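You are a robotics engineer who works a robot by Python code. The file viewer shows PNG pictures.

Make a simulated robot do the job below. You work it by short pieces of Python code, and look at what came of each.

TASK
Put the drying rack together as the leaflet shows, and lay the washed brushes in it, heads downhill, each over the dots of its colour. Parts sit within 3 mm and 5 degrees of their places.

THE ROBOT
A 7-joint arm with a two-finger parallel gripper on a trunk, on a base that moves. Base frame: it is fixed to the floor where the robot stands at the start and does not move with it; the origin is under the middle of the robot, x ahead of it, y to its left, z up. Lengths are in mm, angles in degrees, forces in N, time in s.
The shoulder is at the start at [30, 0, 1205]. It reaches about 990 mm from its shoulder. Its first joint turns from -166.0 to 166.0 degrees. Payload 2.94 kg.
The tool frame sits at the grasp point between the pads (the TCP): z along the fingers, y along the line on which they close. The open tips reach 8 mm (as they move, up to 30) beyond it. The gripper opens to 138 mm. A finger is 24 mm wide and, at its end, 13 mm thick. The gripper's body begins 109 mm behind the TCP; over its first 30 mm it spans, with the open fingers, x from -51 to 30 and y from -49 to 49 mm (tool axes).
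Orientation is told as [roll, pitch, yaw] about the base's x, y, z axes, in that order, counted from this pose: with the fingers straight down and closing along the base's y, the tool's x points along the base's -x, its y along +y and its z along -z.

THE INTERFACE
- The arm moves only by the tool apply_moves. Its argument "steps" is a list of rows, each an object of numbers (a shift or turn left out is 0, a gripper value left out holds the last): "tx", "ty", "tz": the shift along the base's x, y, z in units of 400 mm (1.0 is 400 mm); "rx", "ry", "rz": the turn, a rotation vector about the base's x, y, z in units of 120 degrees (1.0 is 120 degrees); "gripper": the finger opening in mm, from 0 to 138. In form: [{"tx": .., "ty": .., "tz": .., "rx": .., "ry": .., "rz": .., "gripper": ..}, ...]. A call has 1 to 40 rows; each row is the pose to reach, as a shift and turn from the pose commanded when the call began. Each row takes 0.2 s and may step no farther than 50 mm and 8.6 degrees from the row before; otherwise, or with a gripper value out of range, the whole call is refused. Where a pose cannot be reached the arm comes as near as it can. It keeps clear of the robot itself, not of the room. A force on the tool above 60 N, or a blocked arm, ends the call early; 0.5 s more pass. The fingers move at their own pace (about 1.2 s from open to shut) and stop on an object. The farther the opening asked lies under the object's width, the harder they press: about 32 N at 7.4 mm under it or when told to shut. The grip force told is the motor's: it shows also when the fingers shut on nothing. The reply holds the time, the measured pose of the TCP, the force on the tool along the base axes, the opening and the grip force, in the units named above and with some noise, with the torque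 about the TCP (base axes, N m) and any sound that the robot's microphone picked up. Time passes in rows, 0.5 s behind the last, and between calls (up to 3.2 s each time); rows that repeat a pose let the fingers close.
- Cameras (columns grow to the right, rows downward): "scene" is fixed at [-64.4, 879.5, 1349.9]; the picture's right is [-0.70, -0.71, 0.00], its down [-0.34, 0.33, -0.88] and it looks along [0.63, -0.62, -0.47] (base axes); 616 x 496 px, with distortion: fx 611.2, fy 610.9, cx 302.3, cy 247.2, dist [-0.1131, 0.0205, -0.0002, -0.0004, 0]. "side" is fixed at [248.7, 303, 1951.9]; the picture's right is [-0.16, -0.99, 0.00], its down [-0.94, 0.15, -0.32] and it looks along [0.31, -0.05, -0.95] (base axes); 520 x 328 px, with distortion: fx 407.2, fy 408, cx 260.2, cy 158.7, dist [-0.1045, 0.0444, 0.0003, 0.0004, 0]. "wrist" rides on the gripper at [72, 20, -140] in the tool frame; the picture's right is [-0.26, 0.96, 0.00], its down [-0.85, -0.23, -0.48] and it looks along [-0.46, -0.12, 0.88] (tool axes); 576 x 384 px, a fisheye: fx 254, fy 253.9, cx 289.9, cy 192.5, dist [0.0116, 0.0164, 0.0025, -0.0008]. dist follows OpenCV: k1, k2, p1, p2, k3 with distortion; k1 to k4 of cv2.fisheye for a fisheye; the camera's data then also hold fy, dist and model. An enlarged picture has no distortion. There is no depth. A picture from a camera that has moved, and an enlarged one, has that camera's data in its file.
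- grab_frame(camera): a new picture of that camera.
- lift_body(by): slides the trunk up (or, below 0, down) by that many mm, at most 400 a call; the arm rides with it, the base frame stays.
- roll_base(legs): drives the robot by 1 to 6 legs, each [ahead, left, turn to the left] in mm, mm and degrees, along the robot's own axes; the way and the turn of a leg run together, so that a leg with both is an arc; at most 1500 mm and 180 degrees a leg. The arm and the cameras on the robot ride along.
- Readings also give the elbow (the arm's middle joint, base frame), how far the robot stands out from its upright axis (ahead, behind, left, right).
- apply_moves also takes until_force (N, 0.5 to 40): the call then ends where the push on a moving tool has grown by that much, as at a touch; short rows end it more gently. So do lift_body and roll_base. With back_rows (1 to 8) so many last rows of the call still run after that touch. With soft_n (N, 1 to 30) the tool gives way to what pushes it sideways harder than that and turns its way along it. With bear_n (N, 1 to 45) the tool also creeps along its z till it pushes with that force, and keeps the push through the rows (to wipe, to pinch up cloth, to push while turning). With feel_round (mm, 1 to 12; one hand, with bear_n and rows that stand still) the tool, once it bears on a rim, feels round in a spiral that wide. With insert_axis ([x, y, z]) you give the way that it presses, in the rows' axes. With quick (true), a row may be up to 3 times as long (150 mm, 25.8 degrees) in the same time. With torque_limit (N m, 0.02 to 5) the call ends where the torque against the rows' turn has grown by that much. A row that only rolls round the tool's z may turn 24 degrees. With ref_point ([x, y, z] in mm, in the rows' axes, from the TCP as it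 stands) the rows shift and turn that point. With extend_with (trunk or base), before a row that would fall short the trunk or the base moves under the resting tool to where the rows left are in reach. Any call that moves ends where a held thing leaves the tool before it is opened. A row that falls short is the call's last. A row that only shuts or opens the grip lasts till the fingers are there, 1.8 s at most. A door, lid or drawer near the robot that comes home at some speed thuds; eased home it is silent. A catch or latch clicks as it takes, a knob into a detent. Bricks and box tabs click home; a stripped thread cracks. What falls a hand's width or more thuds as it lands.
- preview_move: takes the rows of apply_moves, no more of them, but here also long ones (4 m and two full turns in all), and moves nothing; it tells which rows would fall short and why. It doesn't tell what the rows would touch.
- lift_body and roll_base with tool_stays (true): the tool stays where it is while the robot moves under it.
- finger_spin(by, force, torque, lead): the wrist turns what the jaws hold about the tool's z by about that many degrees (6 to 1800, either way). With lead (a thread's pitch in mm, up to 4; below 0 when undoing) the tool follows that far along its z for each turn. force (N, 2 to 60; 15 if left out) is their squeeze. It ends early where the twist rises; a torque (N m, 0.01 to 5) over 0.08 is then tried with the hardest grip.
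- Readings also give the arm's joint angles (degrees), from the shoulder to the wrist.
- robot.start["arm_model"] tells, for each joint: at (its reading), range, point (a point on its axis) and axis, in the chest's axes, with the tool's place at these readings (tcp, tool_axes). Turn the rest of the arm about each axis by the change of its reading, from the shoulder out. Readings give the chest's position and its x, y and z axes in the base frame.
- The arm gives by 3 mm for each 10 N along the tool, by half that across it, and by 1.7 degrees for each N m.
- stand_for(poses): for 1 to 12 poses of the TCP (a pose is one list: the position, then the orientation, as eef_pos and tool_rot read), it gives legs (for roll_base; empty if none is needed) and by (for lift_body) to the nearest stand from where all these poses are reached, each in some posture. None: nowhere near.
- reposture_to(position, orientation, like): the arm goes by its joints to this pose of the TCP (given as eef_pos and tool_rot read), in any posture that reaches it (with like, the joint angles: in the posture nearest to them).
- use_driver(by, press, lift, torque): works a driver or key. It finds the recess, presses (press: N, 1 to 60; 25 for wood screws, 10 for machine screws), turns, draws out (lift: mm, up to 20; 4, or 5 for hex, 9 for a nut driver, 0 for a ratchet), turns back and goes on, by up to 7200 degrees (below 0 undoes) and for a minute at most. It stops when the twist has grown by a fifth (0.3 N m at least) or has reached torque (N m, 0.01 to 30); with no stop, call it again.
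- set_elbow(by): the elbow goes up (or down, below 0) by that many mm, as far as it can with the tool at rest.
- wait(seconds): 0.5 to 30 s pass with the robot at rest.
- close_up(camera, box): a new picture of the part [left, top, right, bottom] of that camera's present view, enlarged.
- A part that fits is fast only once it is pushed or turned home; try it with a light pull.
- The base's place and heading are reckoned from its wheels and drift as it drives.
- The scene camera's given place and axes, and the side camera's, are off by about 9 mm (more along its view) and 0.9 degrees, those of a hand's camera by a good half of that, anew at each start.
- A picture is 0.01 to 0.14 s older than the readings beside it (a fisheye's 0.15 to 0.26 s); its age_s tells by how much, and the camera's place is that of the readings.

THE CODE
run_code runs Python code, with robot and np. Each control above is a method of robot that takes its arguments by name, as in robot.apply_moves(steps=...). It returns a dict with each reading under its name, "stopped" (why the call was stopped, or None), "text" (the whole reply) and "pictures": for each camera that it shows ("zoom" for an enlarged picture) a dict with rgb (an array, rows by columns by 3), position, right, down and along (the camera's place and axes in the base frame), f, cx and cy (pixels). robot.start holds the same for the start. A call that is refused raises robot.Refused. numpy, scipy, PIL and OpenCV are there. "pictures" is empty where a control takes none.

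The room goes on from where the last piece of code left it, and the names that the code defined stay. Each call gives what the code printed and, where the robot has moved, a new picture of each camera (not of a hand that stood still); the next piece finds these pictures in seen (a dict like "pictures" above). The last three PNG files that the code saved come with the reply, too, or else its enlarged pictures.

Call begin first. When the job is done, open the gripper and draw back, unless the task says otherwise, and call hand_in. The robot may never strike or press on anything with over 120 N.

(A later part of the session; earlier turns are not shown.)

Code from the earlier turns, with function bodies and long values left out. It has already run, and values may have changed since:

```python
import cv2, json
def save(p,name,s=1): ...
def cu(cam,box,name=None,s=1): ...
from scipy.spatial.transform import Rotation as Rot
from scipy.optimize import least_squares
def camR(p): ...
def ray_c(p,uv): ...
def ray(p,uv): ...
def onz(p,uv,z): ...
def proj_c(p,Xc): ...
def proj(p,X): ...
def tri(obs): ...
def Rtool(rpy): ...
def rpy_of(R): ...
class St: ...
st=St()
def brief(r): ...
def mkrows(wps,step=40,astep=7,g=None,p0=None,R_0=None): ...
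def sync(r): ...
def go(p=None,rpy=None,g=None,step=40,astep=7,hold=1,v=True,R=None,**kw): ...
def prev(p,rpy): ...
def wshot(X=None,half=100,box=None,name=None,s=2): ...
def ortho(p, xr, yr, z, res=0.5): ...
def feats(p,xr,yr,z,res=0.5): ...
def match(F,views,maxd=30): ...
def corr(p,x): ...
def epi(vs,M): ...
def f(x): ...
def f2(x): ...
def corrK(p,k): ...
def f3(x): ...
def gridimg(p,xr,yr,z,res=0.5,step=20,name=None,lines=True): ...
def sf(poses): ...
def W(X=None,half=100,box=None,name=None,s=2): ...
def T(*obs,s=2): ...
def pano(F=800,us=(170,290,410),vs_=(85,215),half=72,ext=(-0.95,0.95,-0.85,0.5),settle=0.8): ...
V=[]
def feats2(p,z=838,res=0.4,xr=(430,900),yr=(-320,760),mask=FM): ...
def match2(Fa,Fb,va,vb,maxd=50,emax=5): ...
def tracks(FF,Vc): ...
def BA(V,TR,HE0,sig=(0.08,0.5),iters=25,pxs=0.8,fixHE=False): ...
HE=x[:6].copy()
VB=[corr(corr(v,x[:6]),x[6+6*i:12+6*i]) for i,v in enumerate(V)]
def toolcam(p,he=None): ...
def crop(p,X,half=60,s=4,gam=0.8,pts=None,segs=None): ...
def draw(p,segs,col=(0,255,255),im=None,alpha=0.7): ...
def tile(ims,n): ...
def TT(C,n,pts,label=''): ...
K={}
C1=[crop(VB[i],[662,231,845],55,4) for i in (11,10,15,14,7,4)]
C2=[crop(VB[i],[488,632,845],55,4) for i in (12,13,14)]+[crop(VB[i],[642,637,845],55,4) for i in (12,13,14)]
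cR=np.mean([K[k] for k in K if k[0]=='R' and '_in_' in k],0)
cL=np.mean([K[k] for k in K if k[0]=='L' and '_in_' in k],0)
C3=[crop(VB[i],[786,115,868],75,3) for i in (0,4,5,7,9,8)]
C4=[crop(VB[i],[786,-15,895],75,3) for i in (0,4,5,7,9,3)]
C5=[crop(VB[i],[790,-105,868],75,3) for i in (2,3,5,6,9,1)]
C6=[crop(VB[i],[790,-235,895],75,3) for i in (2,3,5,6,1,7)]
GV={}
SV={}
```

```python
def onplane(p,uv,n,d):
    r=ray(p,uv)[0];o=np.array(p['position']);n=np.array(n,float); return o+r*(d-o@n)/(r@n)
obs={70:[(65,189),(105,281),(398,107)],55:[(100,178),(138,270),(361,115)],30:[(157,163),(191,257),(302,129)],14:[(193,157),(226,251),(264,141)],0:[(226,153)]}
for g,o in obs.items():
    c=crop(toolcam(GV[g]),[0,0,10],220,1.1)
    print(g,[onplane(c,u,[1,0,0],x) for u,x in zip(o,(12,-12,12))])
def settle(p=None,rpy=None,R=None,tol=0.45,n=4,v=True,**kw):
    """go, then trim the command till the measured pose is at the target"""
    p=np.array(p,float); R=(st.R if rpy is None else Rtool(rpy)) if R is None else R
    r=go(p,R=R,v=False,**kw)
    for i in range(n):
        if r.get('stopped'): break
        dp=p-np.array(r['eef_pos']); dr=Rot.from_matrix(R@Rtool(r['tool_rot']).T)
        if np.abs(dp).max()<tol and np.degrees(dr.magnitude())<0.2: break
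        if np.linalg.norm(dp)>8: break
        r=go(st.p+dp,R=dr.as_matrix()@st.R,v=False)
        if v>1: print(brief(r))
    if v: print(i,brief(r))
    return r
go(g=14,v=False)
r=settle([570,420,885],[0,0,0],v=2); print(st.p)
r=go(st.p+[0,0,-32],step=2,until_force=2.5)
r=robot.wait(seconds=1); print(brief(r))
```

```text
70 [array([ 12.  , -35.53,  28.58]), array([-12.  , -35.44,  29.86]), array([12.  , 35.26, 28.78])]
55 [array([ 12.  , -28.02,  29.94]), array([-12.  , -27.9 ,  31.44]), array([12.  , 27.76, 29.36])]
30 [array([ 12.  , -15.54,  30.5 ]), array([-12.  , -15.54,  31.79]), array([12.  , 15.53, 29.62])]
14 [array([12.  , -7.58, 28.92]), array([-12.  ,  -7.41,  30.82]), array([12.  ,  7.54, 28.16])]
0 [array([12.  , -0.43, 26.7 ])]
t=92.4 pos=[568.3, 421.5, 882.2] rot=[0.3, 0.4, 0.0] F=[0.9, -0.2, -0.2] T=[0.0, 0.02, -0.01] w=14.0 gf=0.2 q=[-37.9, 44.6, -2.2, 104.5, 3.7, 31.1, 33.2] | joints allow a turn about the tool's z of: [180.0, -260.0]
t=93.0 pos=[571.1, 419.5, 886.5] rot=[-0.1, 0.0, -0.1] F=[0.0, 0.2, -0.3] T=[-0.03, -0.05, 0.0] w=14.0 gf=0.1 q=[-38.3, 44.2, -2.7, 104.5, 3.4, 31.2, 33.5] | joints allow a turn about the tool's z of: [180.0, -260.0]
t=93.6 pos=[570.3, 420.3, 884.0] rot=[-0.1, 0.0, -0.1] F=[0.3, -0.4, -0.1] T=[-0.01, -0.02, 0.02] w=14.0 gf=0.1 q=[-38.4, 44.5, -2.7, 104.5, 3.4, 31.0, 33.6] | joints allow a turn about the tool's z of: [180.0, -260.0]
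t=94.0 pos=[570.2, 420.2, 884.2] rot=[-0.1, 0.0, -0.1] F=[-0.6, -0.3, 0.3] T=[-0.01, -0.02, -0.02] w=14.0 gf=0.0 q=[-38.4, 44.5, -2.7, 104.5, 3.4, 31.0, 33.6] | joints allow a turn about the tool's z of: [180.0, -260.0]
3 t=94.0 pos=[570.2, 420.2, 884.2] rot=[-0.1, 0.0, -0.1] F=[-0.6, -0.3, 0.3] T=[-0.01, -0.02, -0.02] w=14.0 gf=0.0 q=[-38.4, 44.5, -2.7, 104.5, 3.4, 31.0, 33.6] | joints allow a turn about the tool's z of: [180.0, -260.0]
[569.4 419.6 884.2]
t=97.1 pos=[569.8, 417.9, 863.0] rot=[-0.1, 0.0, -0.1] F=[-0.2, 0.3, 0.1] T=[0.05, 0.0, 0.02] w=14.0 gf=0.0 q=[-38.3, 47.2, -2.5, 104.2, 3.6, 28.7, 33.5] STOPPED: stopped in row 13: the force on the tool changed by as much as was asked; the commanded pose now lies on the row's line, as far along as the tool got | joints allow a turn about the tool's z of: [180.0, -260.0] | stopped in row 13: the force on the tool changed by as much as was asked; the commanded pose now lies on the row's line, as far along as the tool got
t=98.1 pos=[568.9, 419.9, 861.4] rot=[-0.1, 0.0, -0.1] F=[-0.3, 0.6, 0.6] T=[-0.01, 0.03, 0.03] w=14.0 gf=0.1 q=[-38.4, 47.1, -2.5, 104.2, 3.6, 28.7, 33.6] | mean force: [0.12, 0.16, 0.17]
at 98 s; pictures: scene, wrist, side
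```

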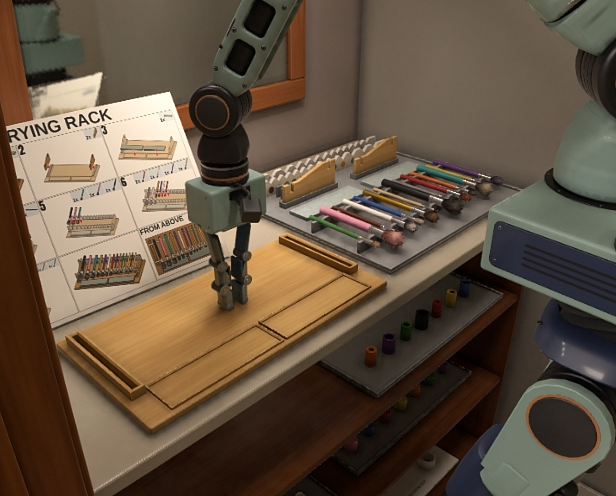

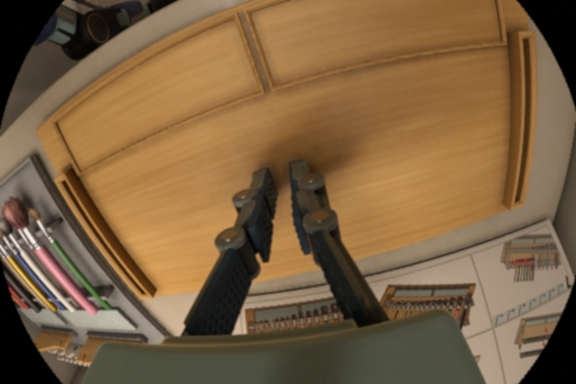

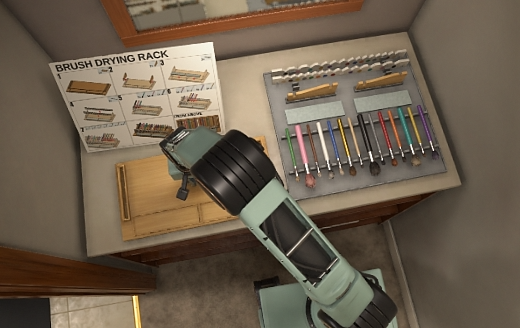

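```python
def rd(s=0.5,v=True):
    r=robot.wait(seconds=s); st.last=r
    if v: print(r['time'],r['eef_pos'],r['tool_rot'],'F',r.get('mean force'),'T',r['ft_torque'],'chest',r['chest position'],'w',r['grip_width'])
    return r
for i in range(5): rd()
for i in range(7):
    r=go(st.p+[0,0,-0.6],v=False); r=rd(0.7)
    if r['mean force'][2]>3: break
r=go(st.p+[0,0,25],step=10)
for i in range(4): rd()
```

```text
98.6 [569.0, 419.9, 861.4] [-0.1, 0.0, -0.1] F [-0.14, -0.09, -0.04] T [-0.03, 0.01, -0.01] chest [148.8, 131.3, 1205.5] w 14.0
99.1 [569.0, 419.9, 861.4] [-0.1, 0.0, -0.1] F [0.02, 0.03, -0.06] T [-0.01, 0.01, 0.0] chest [148.8, 131.3, 1205.5] w 14.0
99.6 [569.0, 419.9, 861.4] [-0.1, 0.0, -0.1] F [0.07, -0.18, 0.02] T [-0.01, -0.03, -0.03] chest [148.8, 131.3, 1205.5] w 14.0
100.1 [569.0, 419.9, 861.4] [-0.1, 0.0, -0.1] F [0.28, 0.07, -0.12] T [-0.01, 0.0, 0.0] chest [148.8, 131.3, 1205.5] w 14.0
100.6 [569.0, 419.9, 861.4] [-0.1, 0.0, -0.1] F [-0.19, 0.08, 0.05] T [0.02, 0.02, 0.03] chest [148.8, 131.3, 1205.5] w 14.0
101.8 [569.0, 419.9, 861.4] [-0.1, 0.0, -0.1] F [0.19, -0.15, 0.04] T [0.01, -0.03, 0.0] chest [148.8, 131.3, 1205.5] w 14.0
103.0 [569.0, 419.9, 861.4] [0.0, 0.0, -0.1] F [-0.37, -0.15, 2.6] T [0.04, 0.03, 0.0] chest [148.6, 131.2, 1205.5] w 14.0
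104.2 [569.0, 419.9, 861.3] [0.0, 0.0, -0.1] F [-0.21, -0.38, 4.74] T [0.0, 0.07, -0.01] chest [147.6, 131.5, 1205.5] w 14.0
t=105.2 pos=[568.6, 420.0, 886.4] rot=[-0.1, 0.0, -0.1] F=[0.7, 0.0, 0.0] T=[0.02, 0.02, 0.0] w=14.0 gf=0.1 q=[-38.5, 44.1, -2.7, 104.9, 3.4, 31.0, 33.7] | joints allow a turn about the tool's z of: [180.0, -260.0]
105.7 [568.7, 420.2, 886.0] [-0.1, 0.0, -0.1] F [0.3, 0.35, -0.21] T [0.04, 0.01, 0.02] chest [147.9, 131.8, 1205.5] w 14.0
106.2 [568.7, 420.2, 885.9] [-0.1, 0.0, -0.1] F [0.09, -0.15, -0.14] T [0.04, -0.03, 0.0] chest [147.9, 131.8, 1205.5] w 14.0
106.7 [568.6, 420.2, 885.9] [-0.1, 0.0, -0.1] F [-0.16, 0.24, -0.4] T [-0.02, -0.01, -0.02] chest [147.9, 131.8, 1205.5] w 14.0
107.2 [568.7, 420.2, 885.9] [-0.1, 0.0, -0.1] F [0.2, -0.01, 0.32] T [0.01, 0.01, -0.01] chest [147.9, 131.8, 1205.5] w 14.0
at 107 s; pictures: scene, wrist, side
```

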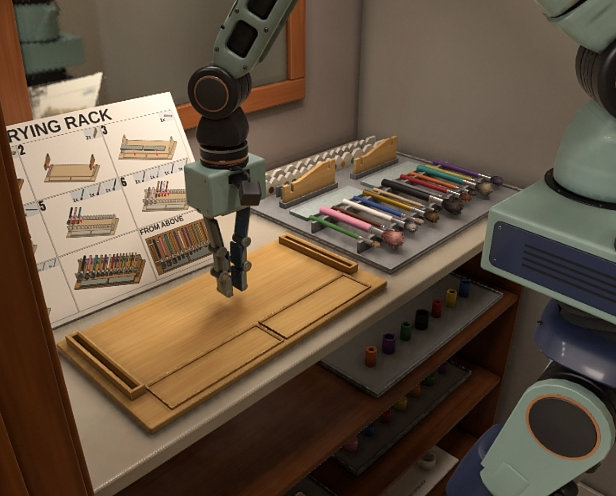

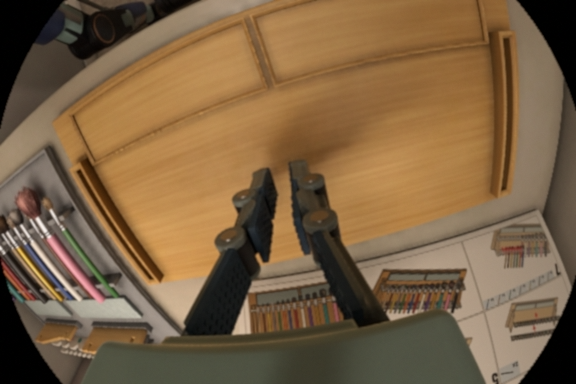

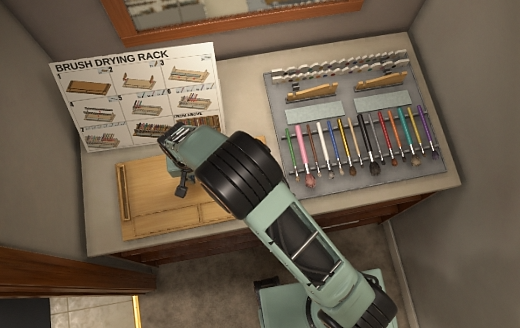

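```python
def ext(w): return 30.4-(62.8-np.sqrt(62.8**2-(w/2-21)**2))+1.5
def tcp_from_cam(p):
    """true TCP pose from a corrected camera"""
    t=toolcam(p); Rc=camR(p); Rt=Rc.T@camR(t); return np.array(p['position'])-Rt@t['position'],Rt
D1=[];D2=[]
for v,vb in zip(V,VB):
    pb,Rb=tcp_from_cam(vb); pc,Rc=tcp_from_cam(corr(v,HE))
    D1.append(np.r_[pb-v['eef'],rpy_of(Rb)-v['rot']]); D2.append(np.r_[pb-pc,rpy_of(Rb)-rpy_of(Rc)])
print(np.c_[D1,D2]); print(np.std(D1,0),np.std(D2,0))
C7=[crop(VB[i],[730,130,833],110,2) for i in (0,4,5,7,10,8)]
save(tile(C7,3),'a.png')
C8=[crop(VB[i],[735,-55,833],130,1.7) for i in (0,2,3,5,6,8)]
save(tile(C8,3),'b.png')
```

```text
[[ 0.16  0.2  -0.3  -0.05 -0.01 -0.03  0.27  0.56 -0.66  0.   -0.    0.01]
 [-1.34  0.47  0.37  0.03 -0.05 -0.06 -0.54  0.3   1.12 -0.02 -0.05 -0.11]
 [ 0.01 -0.18  0.75 -0.09 -0.01 -0.11  0.89 -0.24 -0.2  -0.06 -0.1  -0.  ]
 [ 0.56  0.3  -0.61 -0.01  0.   -0.01 -0.86 -0.52 -0.95 -0.02  0.07 -0.05]
 [ 0.57 -0.09 -0.22  0.1   0.06  0.01  0.28  0.2  -0.51  0.02  0.01  0.08]
 [ 1.32 -0.84 -0.45  0.02  0.06  0.08  0.33 -0.13  1.08 -0.01 -0.01  0.06]
 [ 0.92 -0.5  -0.79  0.09  0.    0.08  0.28 -0.24 -0.37  0.03  0.03 -0.  ]
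 [ 0.38 -0.83  0.7  -0.04  0.   -0.08 -0.38  0.12 -0.6   0.03 -0.01 -0.01]
 [ 0.98 -0.73 -0.44  0.11  0.12  0.02  0.76  0.27 -0.89 -0.06 -0.06  0.02]
 [ 0.53 -0.48 -1.19  0.2  -0.09 -0.06 -0.26 -0.01  1.1   0.09  0.   -0.12]
 [-0.17 -1.46 -0.02  0.03  0.03  0.07  0.39 -0.57  0.06  0.04  0.02 -0.  ]
 [ 0.51 -0.18  0.4  -0.2  -0.11 -0.01 -0.44  0.2   0.19  0.01 -0.04 -0.01]
 [-0.92  0.17  0.65 -0.12 -0.07  0.01 -0.37 -0.15  0.76  0.05 -0.03  0.04]
 [ 0.15  0.17 -0.27 -0.09 -0.02  0.05  0.45 -0.32 -0.44 -0.07  0.03  0.08]
 [-0.32  0.35  0.22 -0.03  0.11 -0.02 -0.41  0.27  0.03 -0.02  0.08  0.1 ]
 [-0.76 -0.02  1.21  0.04 -0.03  0.08 -0.26  0.08  0.28  0.    0.05 -0.07]]
[0.7  0.52 0.63 0.1  0.06 0.06] [0.49 0.31 0.68 0.04 0.05 0.06]
at 107 s; pictures: a.png, b.png
```

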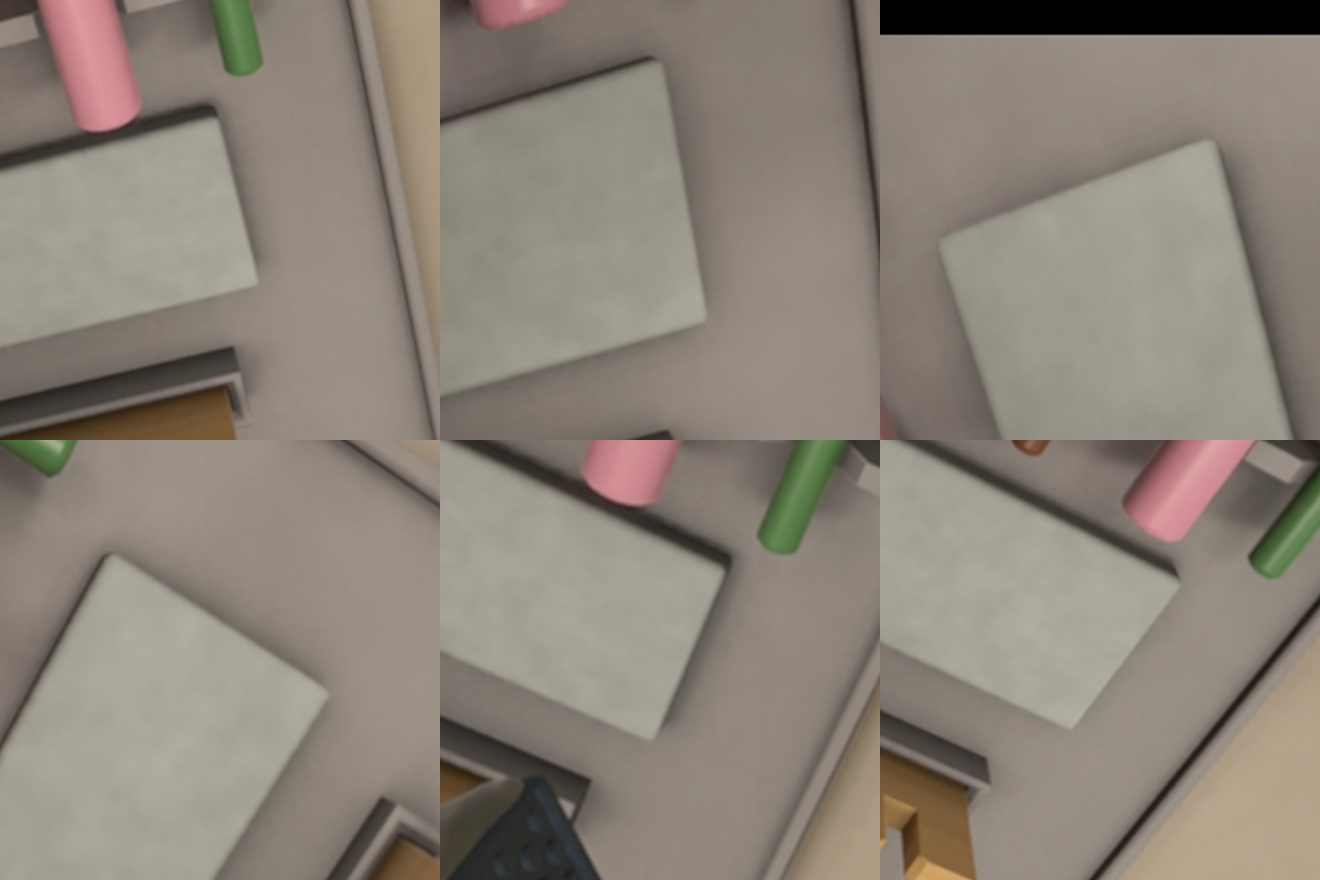

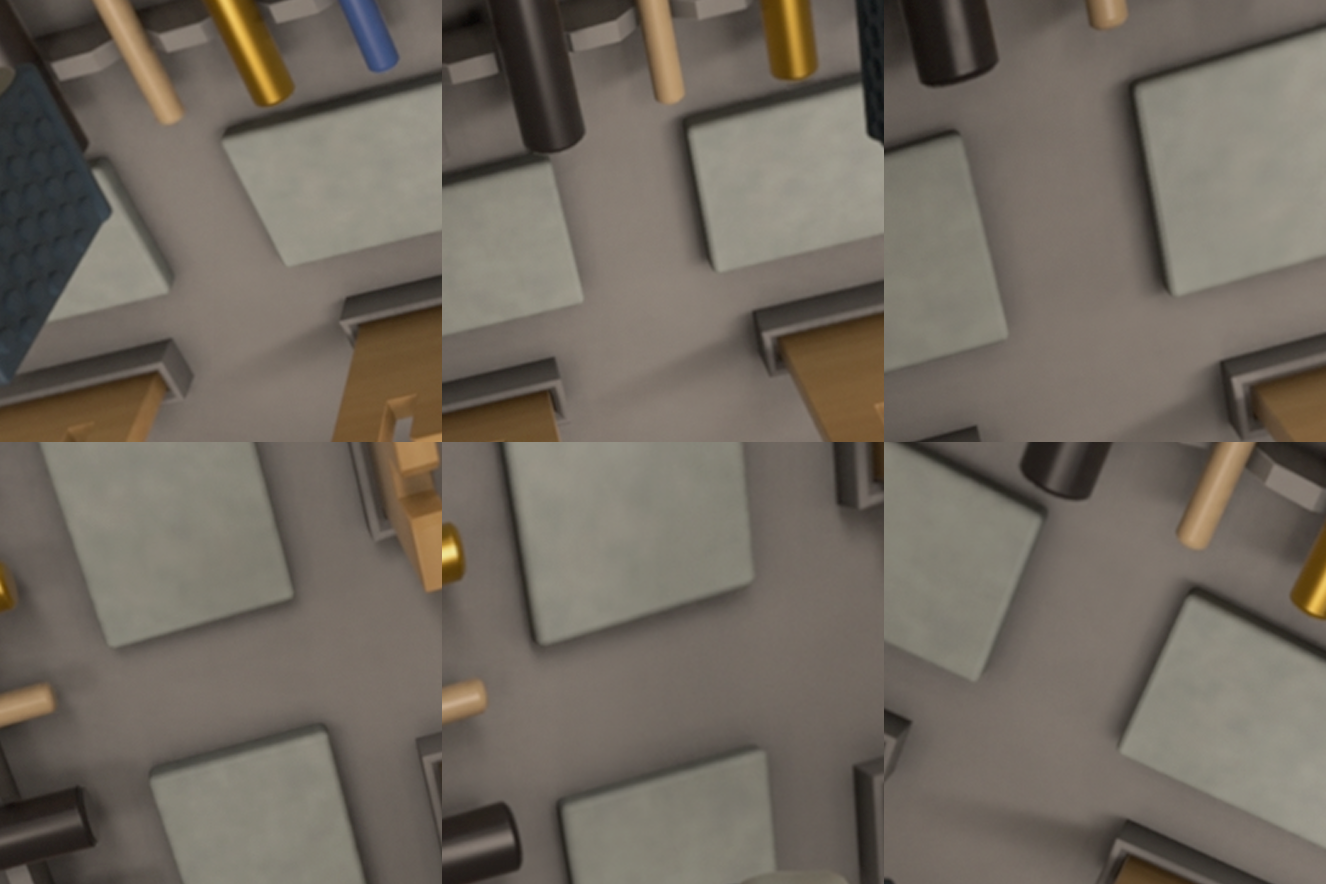

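```python
K['pad1_FL']=TT(C7,3,[(218,115),(661,61),(938,243),(111,552),(729,569),(1178,584)],'pad1 FL')
K['pad1_BL']=TT(C7,3,[(259,285),(708,322),(1215,139),(330,694),(653,743),(1072,730)],'pad1 BL')
K['pad1_FR']=TT(C8,3,[(222,135),(689,126),(1135,86),(110,648),(540,645),(1196,596)],'pad1 FR')
K['pad1_BR']=TT(C8,3,[(287,268),(717,272),(1174,297),(294,596),(754,579),(1119,749)],'pad1 BR')
K['pad2_FL']=TT(C8,3,[(550,162),(959,135),(151,777),(564,804),(1044,515)],'pad2 FL')
K['pad2_BL']=TT(C8,3,[(168,293),(584,301),(1008,337),(326,729),(766,750),(975,682)],'pad2 BL')
from scipy.ndimage import map_coordinates, gaussian_filter
def Tm(t,rpy=(0,0,0),R=None):
    M=np.eye(4); M[:3,:3]=Rot.from_euler('xyz',rpy,degrees=True).as_matrix() if R is None else R; M[:3,3]=t; return M
def ap(M,P): return np.array(P,float)@M[:3,:3].T+M[:3,3]
def Tdesc(M): return np.r_[M[:3,3],Rot.from_matrix(M[:3,:3]).as_euler('xyz',degrees=True)]
def loop(P): P=[np.array(a,float) for a in P]; return [np.array([P[i],P[(i+1)%len(P)]]) for i in range(len(P))]
def rect(x0,x1,y0,y1,z): return loop([(x0,y0,z),(x1,y0,z),(x1,y1,z),(x0,y1,z)])
def samples(segs,ds=3,trim=1.0):
    P=[];D=[]
    for a,b in segs:
        L=np.linalg.norm(b-a)
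        if L<2*trim+0.5: continue
        n=max(2,int(L/ds)); 
        for t in np.linspace(trim/L,1-trim/L,n): P.append(a+(b-a)*t); D.append((b-a)/L)
    return np.array(P),np.array(D)
def edgefit(ps,segs,M0,sig=(3,3,3,1.5,1.5,1.5),rng=(10,6,4,3,2),masks=None,ds=3,minG=1.5,v=True):
    """fit pose of a wire model (object frame) to pictures ps; sig: prior in the object's frame"""
    if isinstance(ps,dict): ps=[ps]
    P,D=samples(segs,ds); x=np.zeros(6); sig=np.array(sig,float)
    ims=[gaussian_filter(p['rgb'].astype(np.float32),(0.8,0.8,0)) for p in ps]
    def Mx(x): return M0@Tm(x[:3],R=Rot.from_rotvec(np.radians(x[3:])).as_matrix())
    for R_ in rng:
        M=Mx(x); obs=[]
        for k,(p,im) in enumerate(zip(ps,ims)):
            u=proj(p,ap(M,P)); t=proj(p,ap(M,P+0.5*D))-u; t/=np.linalg.norm(t,axis=1)[:,None]+1e-9; n=np.c_[-t[:,1],t[:,0]]
            h,w=im.shape[:2]; ok=(u[:,0]>R_+3)&(u[:,0]<w-R_-4)&(u[:,1]>R_+3)&(u[:,1]<h-R_-4)
            ui=np.clip(u.astype(int),0,[w-1,h-1])
            if 'valid' in p: ok&=cv2.erode(p['valid'].astype(np.uint8),np.ones((15,15),np.uint8))[ui[:,1],ui[:,0]]>0
            if masks is not None: ok&=masks[k][ui[:,1],ui[:,0]]==0
            ss=np.arange(-R_-1,R_+1.01,0.5); prof=0
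            for a in (-2,0,2):
                Q=u[:,None]+n[:,None]*ss[None,:,None]+t[:,None]*a
                prof=prof+np.stack([map_coordinates(im[...,c],[Q[...,1],Q[...,0]],order=1,mode='nearest') for c in range(3)],-1)/3
            g=np.linalg.norm(prof[:,2:]-prof[:,:-2],axis=2); s2=ss[1:-1]
            loc=np.zeros_like(g,bool); loc[:,1:-1]=(g[:,1:-1]>=g[:,:-2])&(g[:,1:-1]>g[:,2:])
            sc=np.where(loc,np.sqrt(g)*np.exp(-0.5*(s2/(0.8*R_))**2),0); j=np.argmax(sc,1); i=np.arange(len(j)); j=np.clip(j,1,len(s2)-2)
            ok&=(sc.max(1)>0)&(g[i,j]>minG)
            den=g[i,j-1]-2*g[i,j]+g[i,j+1]; off=s2[j]+0.25*(g[i,j-1]-g[i,j+1])/np.where(abs(den)<1e-6,-1,den)
            obs.append((p,ok,n,u+n*off[:,None]))
        def f(x):
            M=Mx(x); e=np.concatenate([((proj(p,ap(M,P[ok]))-q[ok])*n[ok]).sum(1) for p,ok,n,q in obs if ok.any()]); c=max(0.7,R_/4)
            f.e=e
            return np.r_[np.sign(e)*np.sqrt(np.log1p((e/c)**2))*0.5,x/sig]
        s=least_squares(f,x); x=s.x; f(x)
    if v: print('fit d',x,'n',len(f.e),'med px',np.median(abs(f.e)).round(2),'inl',(abs(f.e)<1).mean().round(2))
    return Mx(x)
def show(p,segs,M,im=None,col=(0,255,255)): return draw(p,[ap(M,s) for s in segs],col,im)
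# plate frame: x towards the high end, origin bottom centre
PROF=[(-75,0),(-75,46),(-61.5,46),(-59.5,44),(-59.5,28),(-50.5,28),(-50.5,44),(-48.5,46),(-35,46),(35,66),(48.5,66),(50.5,64),(50.5,48),(59.5,48),(59.5,64),(61.5,66),(75,66),(75,0)]
def plate_segs(sides=(-4,4),bottom=False):
    S_=[]
    for y in sides:
        for i in (1,7,8,9,15): S_.append(np.array([(PROF[i][0],y,PROF[i][1]),(PROF[i+1][0],y,PROF[i+1][1])],float))
    for i in (1,16): S_.append(np.array([(PROF[i][0],-4,PROF[i][1]),(PROF[i][0],4,PROF[i][1])],float))
    return S_
def plate_pose(k):
    lo=(K[k+'_lo_f']+K[k+'_lo_b'])/2; hi=(K[k+'_hi_f']+K[k+'_hi_b'])/2; c=(lo+hi)/2-[0,0,56]; d=hi-lo
    return Tm(c,(0,0,np.degrees(np.arctan2(d[1],d[0]))))
MP1=plate_pose('p1');MP2=plate_pose('p2'); print(Tdesc(MP1),Tdesc(MP2))
full=[np.array([(PROF[i][0],y,PROF[i][1]),(PROF[(i+1)%18][0],y,PROF[(i+1)%18][1])],float) for y in(-4,4) for i in range(18)]
c=crop(VB[4],MP1[:3,3]+[0,0,40],300,2.3); save(show(c,full,MP1)[350:1050],'a.png')
```

```text
pad1 FL [702.93 134.59 830.9 ] err 0.84
pad1 BL [751.3  136.01 832.49] err 0.48
pad1 FR [707.92 -43.77 831.11] err 1.21
pad1 BR [756.71 -42.18 832.35] err 0.82
pad2 FL [708.76 -82.93 831.02] err 0.71
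pad2 BL [757.18 -81.47 832.04] err 0.84
[784.54  47.57 824.01   0.     0.   -88.3 ] [ 791.23 -172.03  824.      0.      0.    -88.35]
at 107 s; pictures: a.png
```

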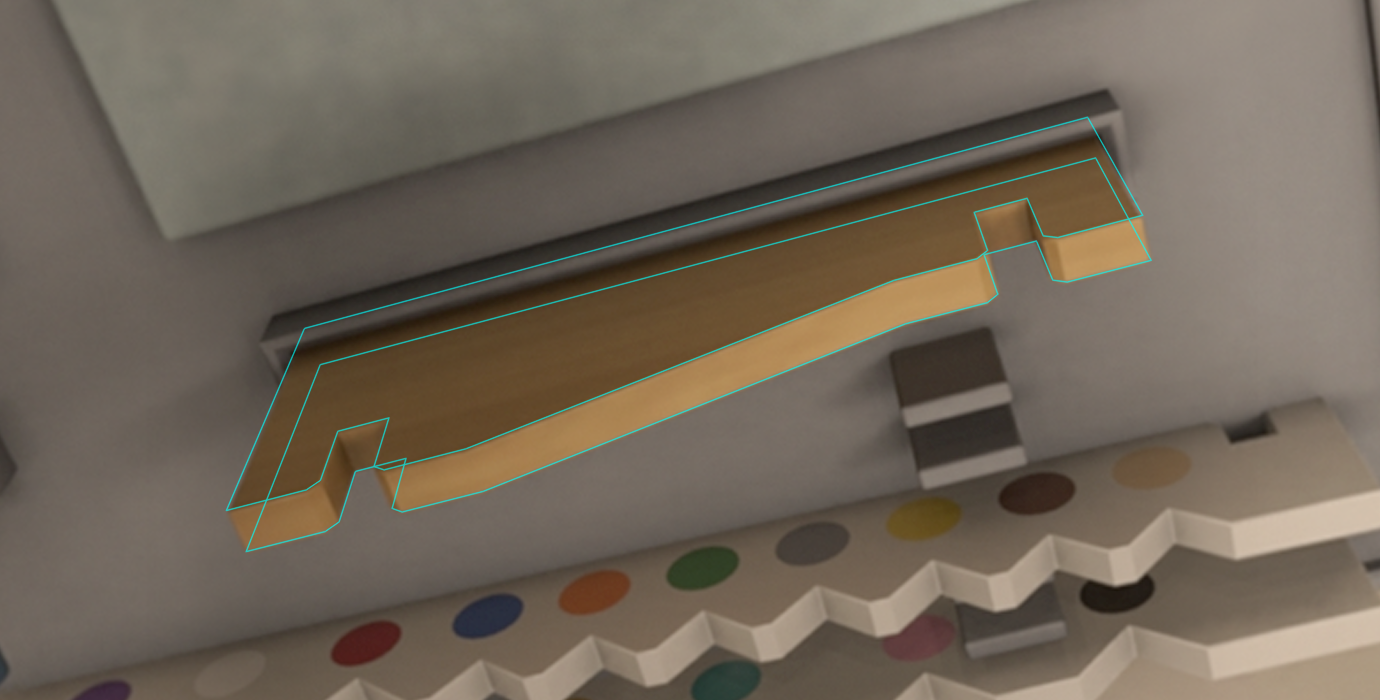

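```python
SY=204.35
def board_segs(recess=True,slots=(1,-1),edge=True):
    S_=[]
    for s in slots:
        S_+=rect(-75.5,75.5,s*SY-4.3,s*SY+4.3,10.5)+rect(-82,82,s*SY-10.5,s*SY+10.5,12.8)
    if recess:
        for s in (1,-1): S_+=rect(-125.6,-74.6,s*5.6,s*186.6,0.8)
    if edge: S_+=rect(-134,88,-221,221,-0.5)
    return S_
MB=Tm([576.05,430.1,831.0],(0,0,2.62))
def ortho_obj(p,M,xr,yr,z=0,res=0.25,step=10,name=None):
    q=dict(p); Mi=np.linalg.inv(M); q['position']=ap(Mi,p['position']); q['right'],q['down'],q['along']=camR(p)@M[:3,:3]
    return gridimg(q,xr,yr,z,res,step,name)
a=ortho_obj(VB[14],MB,(-145,-55),(-235,-100),1,0.2); b=ortho_obj(VB[12],MB,(-145,-55),(-65,70),1,0.2)
c=ortho_obj(VB[13],MB,(-145,-55),(100,235),1,0.2); d=ortho_obj(VB[11],MB,(10,100),(-235,-100),0,0.2)
save(tile([b,a,c,d],2),'a.png')
```

```text
at 107 s; pictures: a.png
```

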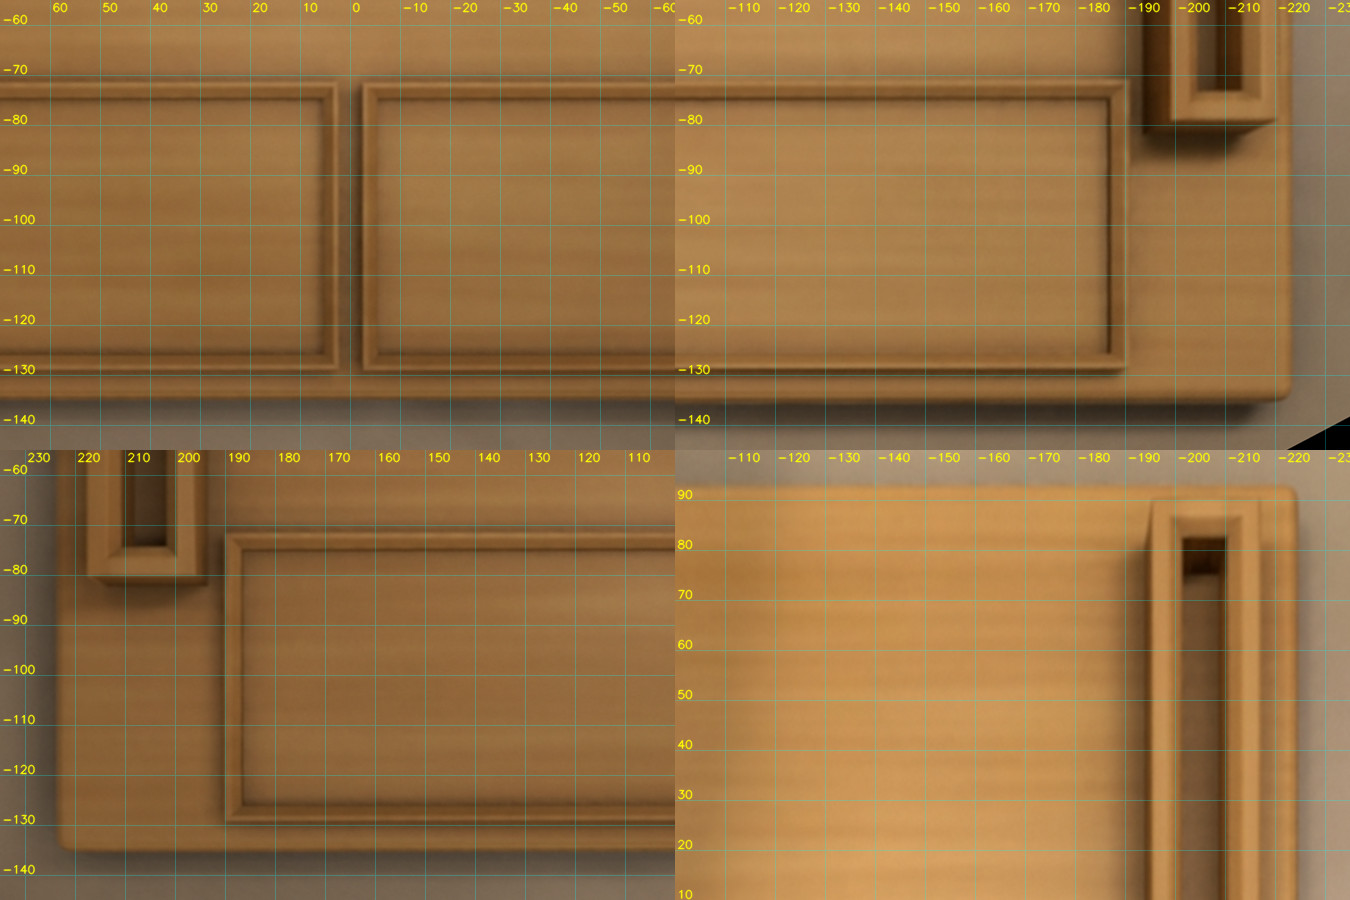

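```python
def board_segs(recess=True,slots=(1,-1),edge=True):
    S_=[]
    for s in slots:
        S_+=rect(-75.5,75.5,s*SY-4.3,s*SY+4.3,10.5)+rect(-82,82,s*SY-10.5,s*SY+10.5,12.8)
    if recess:
        for s in (1,-1): S_+=rect(-125.7,-74.7,s*5.5,s*186.7,1)
    if edge: S_+=rect(-135,93,-223.5,223.5,-0.5)
    return S_
def path(wps,g=None,step=40,astep=7,v=True,**kw):
    W_=[(np.array(p,float),Rtool(o)) for p,o in wps]
    rows=mkrows(W_,step,astep,g); assert len(rows)<=40,len(rows)
    r=robot.apply_moves(steps=rows,**kw); st.last=r
    if g is not None: st.g=g
    if r.get('stopped') or np.linalg.norm(np.array(r['eef_pos'])-W_[-1][0])>8: sync(r); print('!!',brief(r))
    else:
        st.p,st.R=W_[-1]
        if v: print(brief(r))
    return r
def settle(p,rpy=None,R=None,tol=0.45,n=3,v=True,**kw):
    p=np.array(p,float); R=(st.R if rpy is None else Rtool(rpy)) if R is None else R
    r=go(p,R=R,v=False,**kw)
    for i in range(n+1):
        if r.get('stopped'): print('!!',brief(r)); return r
        r=rd(0.6,False)
        dp=p-np.array(r['eef_pos']); dr=Rot.from_matrix(R@Rtool(r['tool_rot']).T)
        if i==n or (np.abs(dp).max()<tol and np.degrees(dr.magnitude())<0.2) or np.linalg.norm(dp)>8: break
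        r=go(st.p+dp,R=dr.as_matrix()@st.R,v=False)
    if v: print(i,brief(r))
    return r
def shot(**kw):
    p=corr(pano(**kw),HE); return p
def Ttcp(p):
    t,R=tcp_from_cam(p); return Tm(t,R=R)
def Tread(r=None):
    r=st.last if r is None else r; return Tm(r['eef_pos'],R=Rtool(r['tool_rot']))
def pdesc(M): return np.r_[M[:3,3],rpy_of(M[:3,:3])]
path([([570,400,1000],[0,0,0]),([620,150,1000],[0,0,-45]),([784.5,47.6,980],[0,0,-88.3])],g=30)
settle([784.5,47.6,935],[0,0,-88.3])
p=shot(us=(290,),vs_=(100,215))
M=edgefit(p,plate_segs(),MP1,sig=(2,2,1,.3,.3,1)); print(Tdesc(M),pdesc(Ttcp(p)))
save(show(p,full,M)[:,400:1120],'a.png')
```

```text
t=111.1 pos=[781.5, 50.4, 978.7] rot=[-0.1, -0.3, -88.0] F=[-0.7, 0.2, 0.3] T=[-0.03, 0.01, -0.01] w=29.8 gf=0.2 q=[-6.6, 52.0, -24.8, 73.5, 22.2, 59.2, 67.0] | joints allow a turn about the tool's z of: [120.0, -280.0]
3 t=116.2 pos=[785.0, 48.0, 933.8] rot=[0.2, -0.5, -88.3] F=[0.8, 0.1, 0.8] T=[0.0, 0.03, -0.01] w=29.8 gf=0.0 q=[-5.8, 56.3, -23.5, 73.1, 23.4, 55.1, 66.8] | mean force: [0.16, 0.08, -0.38]
fit d [ 1.42 -0.28 -0.61  0.05 -0.01  0.04] n 83 med px 0.51 inl 1.0
[784.3   46.14 823.4    0.05  -0.01 -88.26] [785.06  46.48 933.3    0.13  -0.56 -88.32]
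at 117 s; pictures: scene, wrist, side, a.png
```

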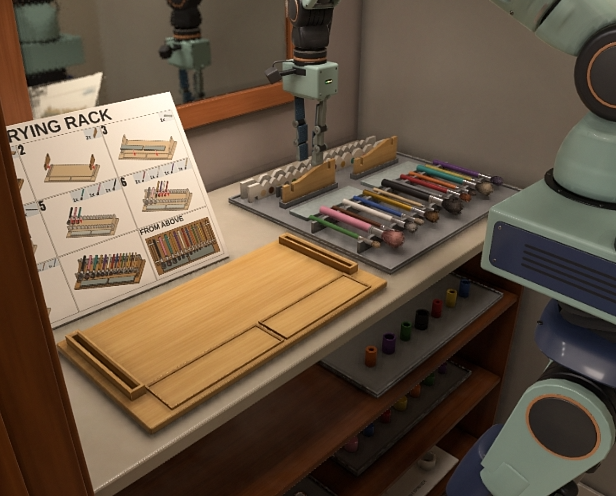

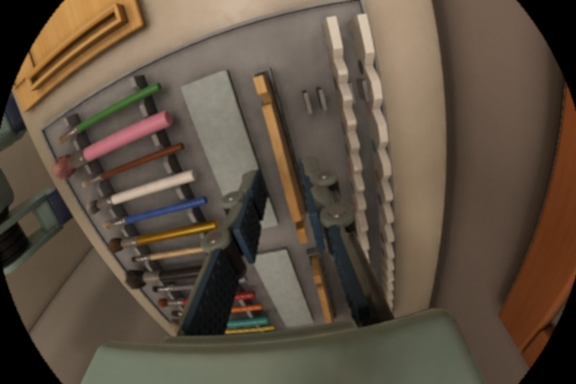

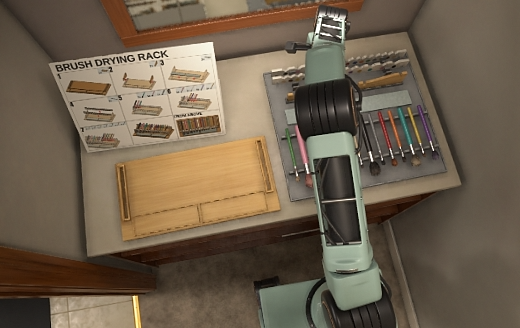

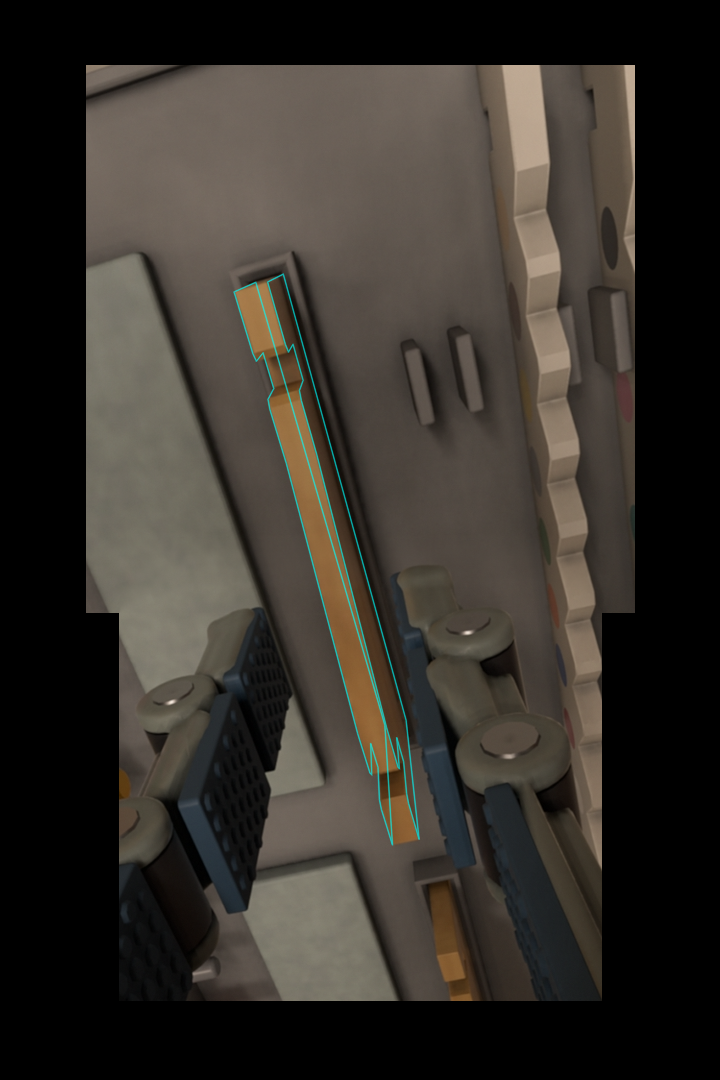

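```python
print(st.p,rpy_of(st.R))
r=go([784.5,47.6,880],[0,0,-88.3],step=10,until_force=4)
rd(0.8); print(st.p)
```

```text
[785.8  47.2 933.9] [ -0.1  -0.2 -88.8]
t=119.5 pos=[783.5, 49.5, 879.9] rot=[0.1, -0.3, -87.9] F=[0.5, 0.2, 0.1] T=[-0.01, 0.01, -0.03] w=29.8 gf=0.0 q=[-4.9, 61.5, -21.8, 72.5, 24.5, 50.4, 65.8] | joints allow a turn about the tool's z of: [120.0, -280.0]
120.3 [783.4, 49.5, 880.2] [0.1, -0.3, -87.9] F [0.06, 0.08, 0.3] T [0.01, 0.02, 0.01] chest [147.9, 131.8, 1205.5] w 29.8
[784.5  47.6 880. ]
at 120 s; pictures: scene, wrist, side
```

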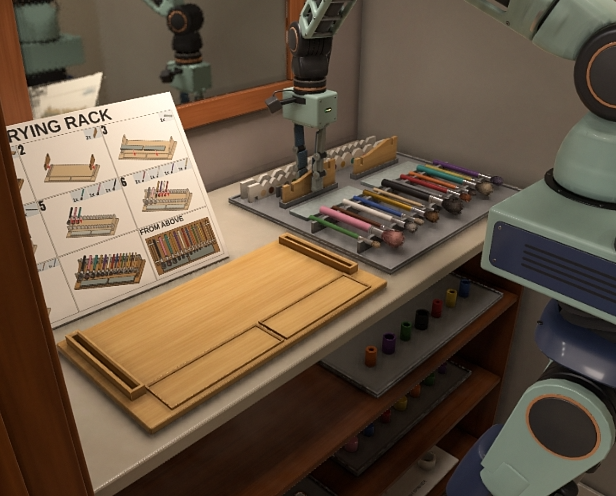

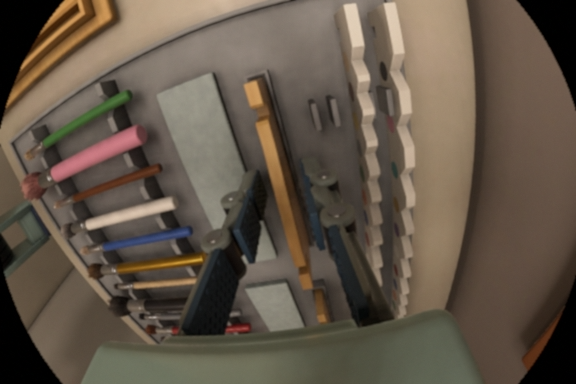

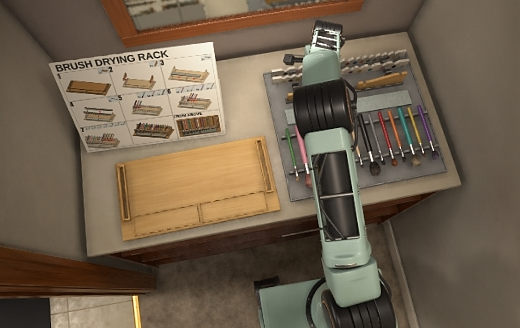

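```python
p=shot(us=(290,),vs_=(100,215),settle=0.5)
M=edgefit(p,plate_segs(),MP1,sig=(2,2,1,.3,.3,1)); H=np.linalg.inv(Ttcp(p))@M; print(Tdesc(M),pdesc(Ttcp(p)),'in tool',Tdesc(H))
r=go(g=14,hold=1); r=go(g=0,hold=3); rd()
r=go(st.p+[0,0,20],step=3,until_force=8); rd()
```

```text
fit d [ 0.38 -0.47 -1.25  0.06 -0.   -0.03] n 81 med px 0.43 inl 0.98
[784.09  47.18 822.76   0.06  -0.   -88.33] [784.32  47.69 880.35   0.02  -0.5  -87.85] in tool [  -0.     -0.27   57.6  -179.97   -0.49 -179.52]
t=121.6 pos=[783.4, 49.5, 880.2] rot=[0.1, -0.3, -87.9] F=[0.5, -0.7, 0.9] T=[0.02, 0.01, -0.05] w=13.9 gf=0.0 q=[-4.9, 61.4, -21.8, 72.6, 24.5, 50.4, 65.8] | mean force: [0.13, 0.02, -0.12] | joints allow a turn about the tool's z of: [120.0, -280.0]
t=123.0 pos=[783.4, 49.5, 880.1] rot=[0.1, -0.3, -87.9] F=[0.7, 0.3, 0.0] T=[0.01, 0.03, 0.0] w=7.7 gf=32.1 q=[-4.9, 61.4, -21.8, 72.6, 24.6, 50.4, 65.8] | mean force: [0.06, -0.05, -0.01] | joints allow a turn about the tool's z of: [120.0, -280.0]
123.5 [783.4, 49.5, 880.1] [0.1, -0.3, -87.9] F [0.42, 0.29, 0.18] T [-0.04, -0.03, -0.01] chest [148.0, 131.8, 1205.5] w 7.7
t=125.3 pos=[783.8, 49.2, 899.0] rot=[0.1, -0.3, -87.9] F=[-0.7, 0.3, -1.1] T=[0.01, -0.04, 0.03] w=7.7 gf=31.3 q=[-5.3, 59.4, -22.3, 73.3, 24.0, 51.7, 66.0] | joints allow a turn about the tool's z of: [120.0, -280.0]
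125.8 [784.0, 49.2, 898.8] [0.1, -0.3, -87.9] F [-0.07, 0.39, -0.46] T [0.01, 0.0, 0.02] chest [148.0, 131.8, 1205.5] w 7.7
at 126 s; pictures: scene, wrist, side, 285_zoom.png, 286_zoom.png
```

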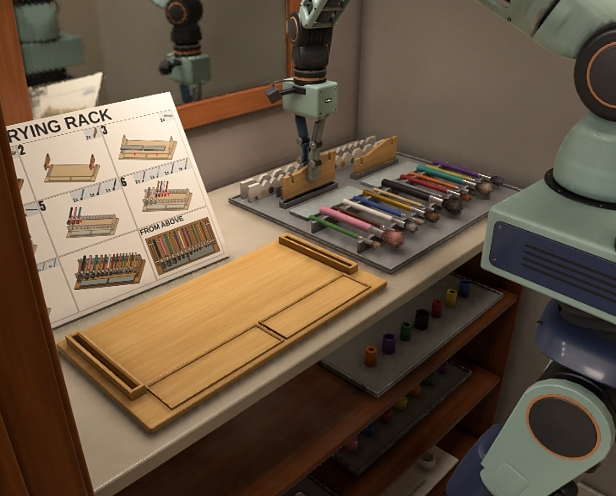

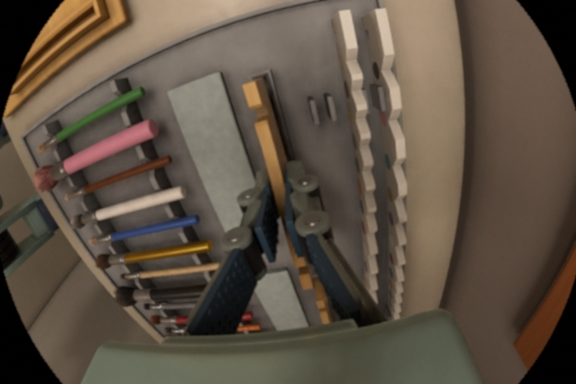

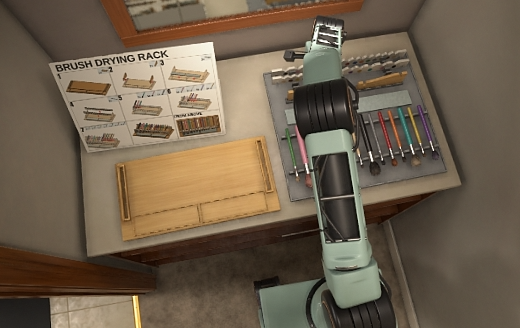

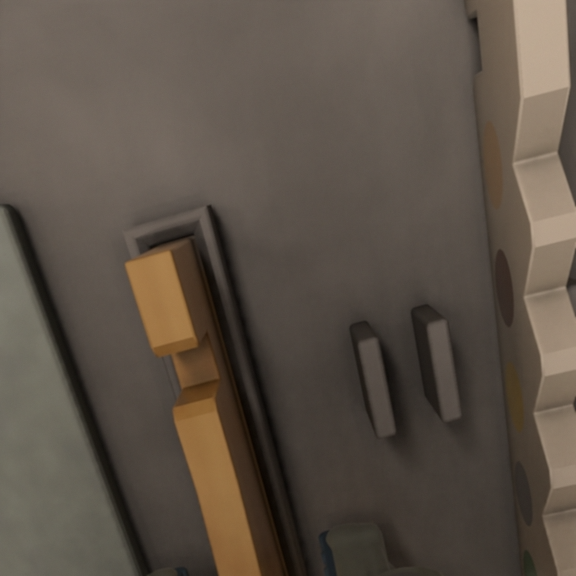

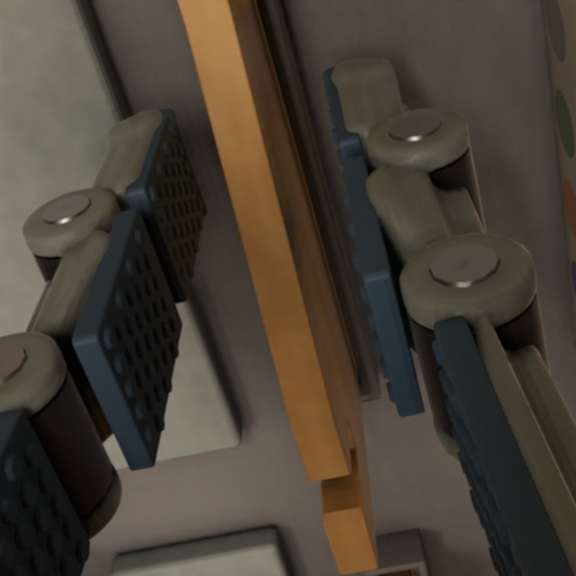

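```python
def nosave(): save(np.zeros((8,8,3),np.uint8),'a.png')
path([([784,48,985],[0,0,-88]),([620,130,1000],[0,0,-45]),([560,400,985],[0,0,2.6])],step=30,astep=6)
cL=ap(MB,[0,SY,0]);print(cL)
path([([cL[0],cL[1],960],[0,0,2.62]),([cL[0],cL[1],915],[0,0,2.62])],step=25)
p=shot(us=(290,),vs_=(80,200))
def fmask(p,w):
    """mask of the fingers for opening w"""
    t=toolcam(p); m=np.zeros(p['rgb'].shape[:2],np.uint8); e=ext(w)-1.5
    for s in (1,-1):
        for (y0,y1,z0,z1,hx) in ((w/2-1,w/2+15,e-25,e+1,13.5),(w/2-1,w/2+26,e-85,e-22,15.5),(w/2,max(w/2,21)+26,-115,e-70,15.5)):
            B=np.array([[x,s*y,z] for x in(-hx,hx) for y in(y0,y1) for z in(z0,z1)])
            cv2.fillConvexPoly(m,cv2.convexHull(proj(t,B).astype(np.int32)),1)
    return m
m=fmask(p,8)
Tt=Ttcp(p); Mp=edgefit(p,plate_segs(),Tt@H,sig=(1,1,.7,.5,.5,1),masks=[m]); H=np.linalg.inv(Tt)@Mp; print('in tool',Tdesc(H))
print('plate in board',Tdesc(np.linalg.inv(MB)@Mp),pdesc(Tt))
im=show(p,full,Mp); im=show(p,board_segs(),MB,im,(0,255,0)); save(im[:,400:1120],'a.png')
```

```text
t=130.5 pos=[558.5, 402.2, 984.4] rot=[0.2, -0.4, 2.7] F=[0.1, 0.4, -0.7] T=[0.01, 0.0, 0.03] w=7.7 gf=32.4 q=[-38.0, 30.2, -3.1, 109.3, 2.3, 40.1, 30.8] | joints allow a turn about the tool's z of: [190.0, -250.0]
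[566.71 634.24 831.  ]
t=133.4 pos=[567.1, 636.8, 914.0] rot=[0.3, -0.2, 2.8] F=[-0.3, 0.6, 0.7] T=[-0.03, 0.0, 0.04] w=7.7 gf=31.9 q=[-53.2, 59.6, -1.9, 65.4, 2.1, 54.7, 48.4] | joints allow a turn about the tool's z of: [140.0, -250.0]
fit d [-0.   -0.35 -0.13  0.11 -0.06  0.43] n 29 med px 0.36 inl 0.76
in tool [   0.     -0.62   57.73 -179.85   -0.43 -179.95]
plate in board [  0.83 202.96  26.82   0.42   0.19   0.05] [567.34 633.23 915.55   0.27  -0.25   2.72]
at 134 s; pictures: scene, wrist, side, a.png
```

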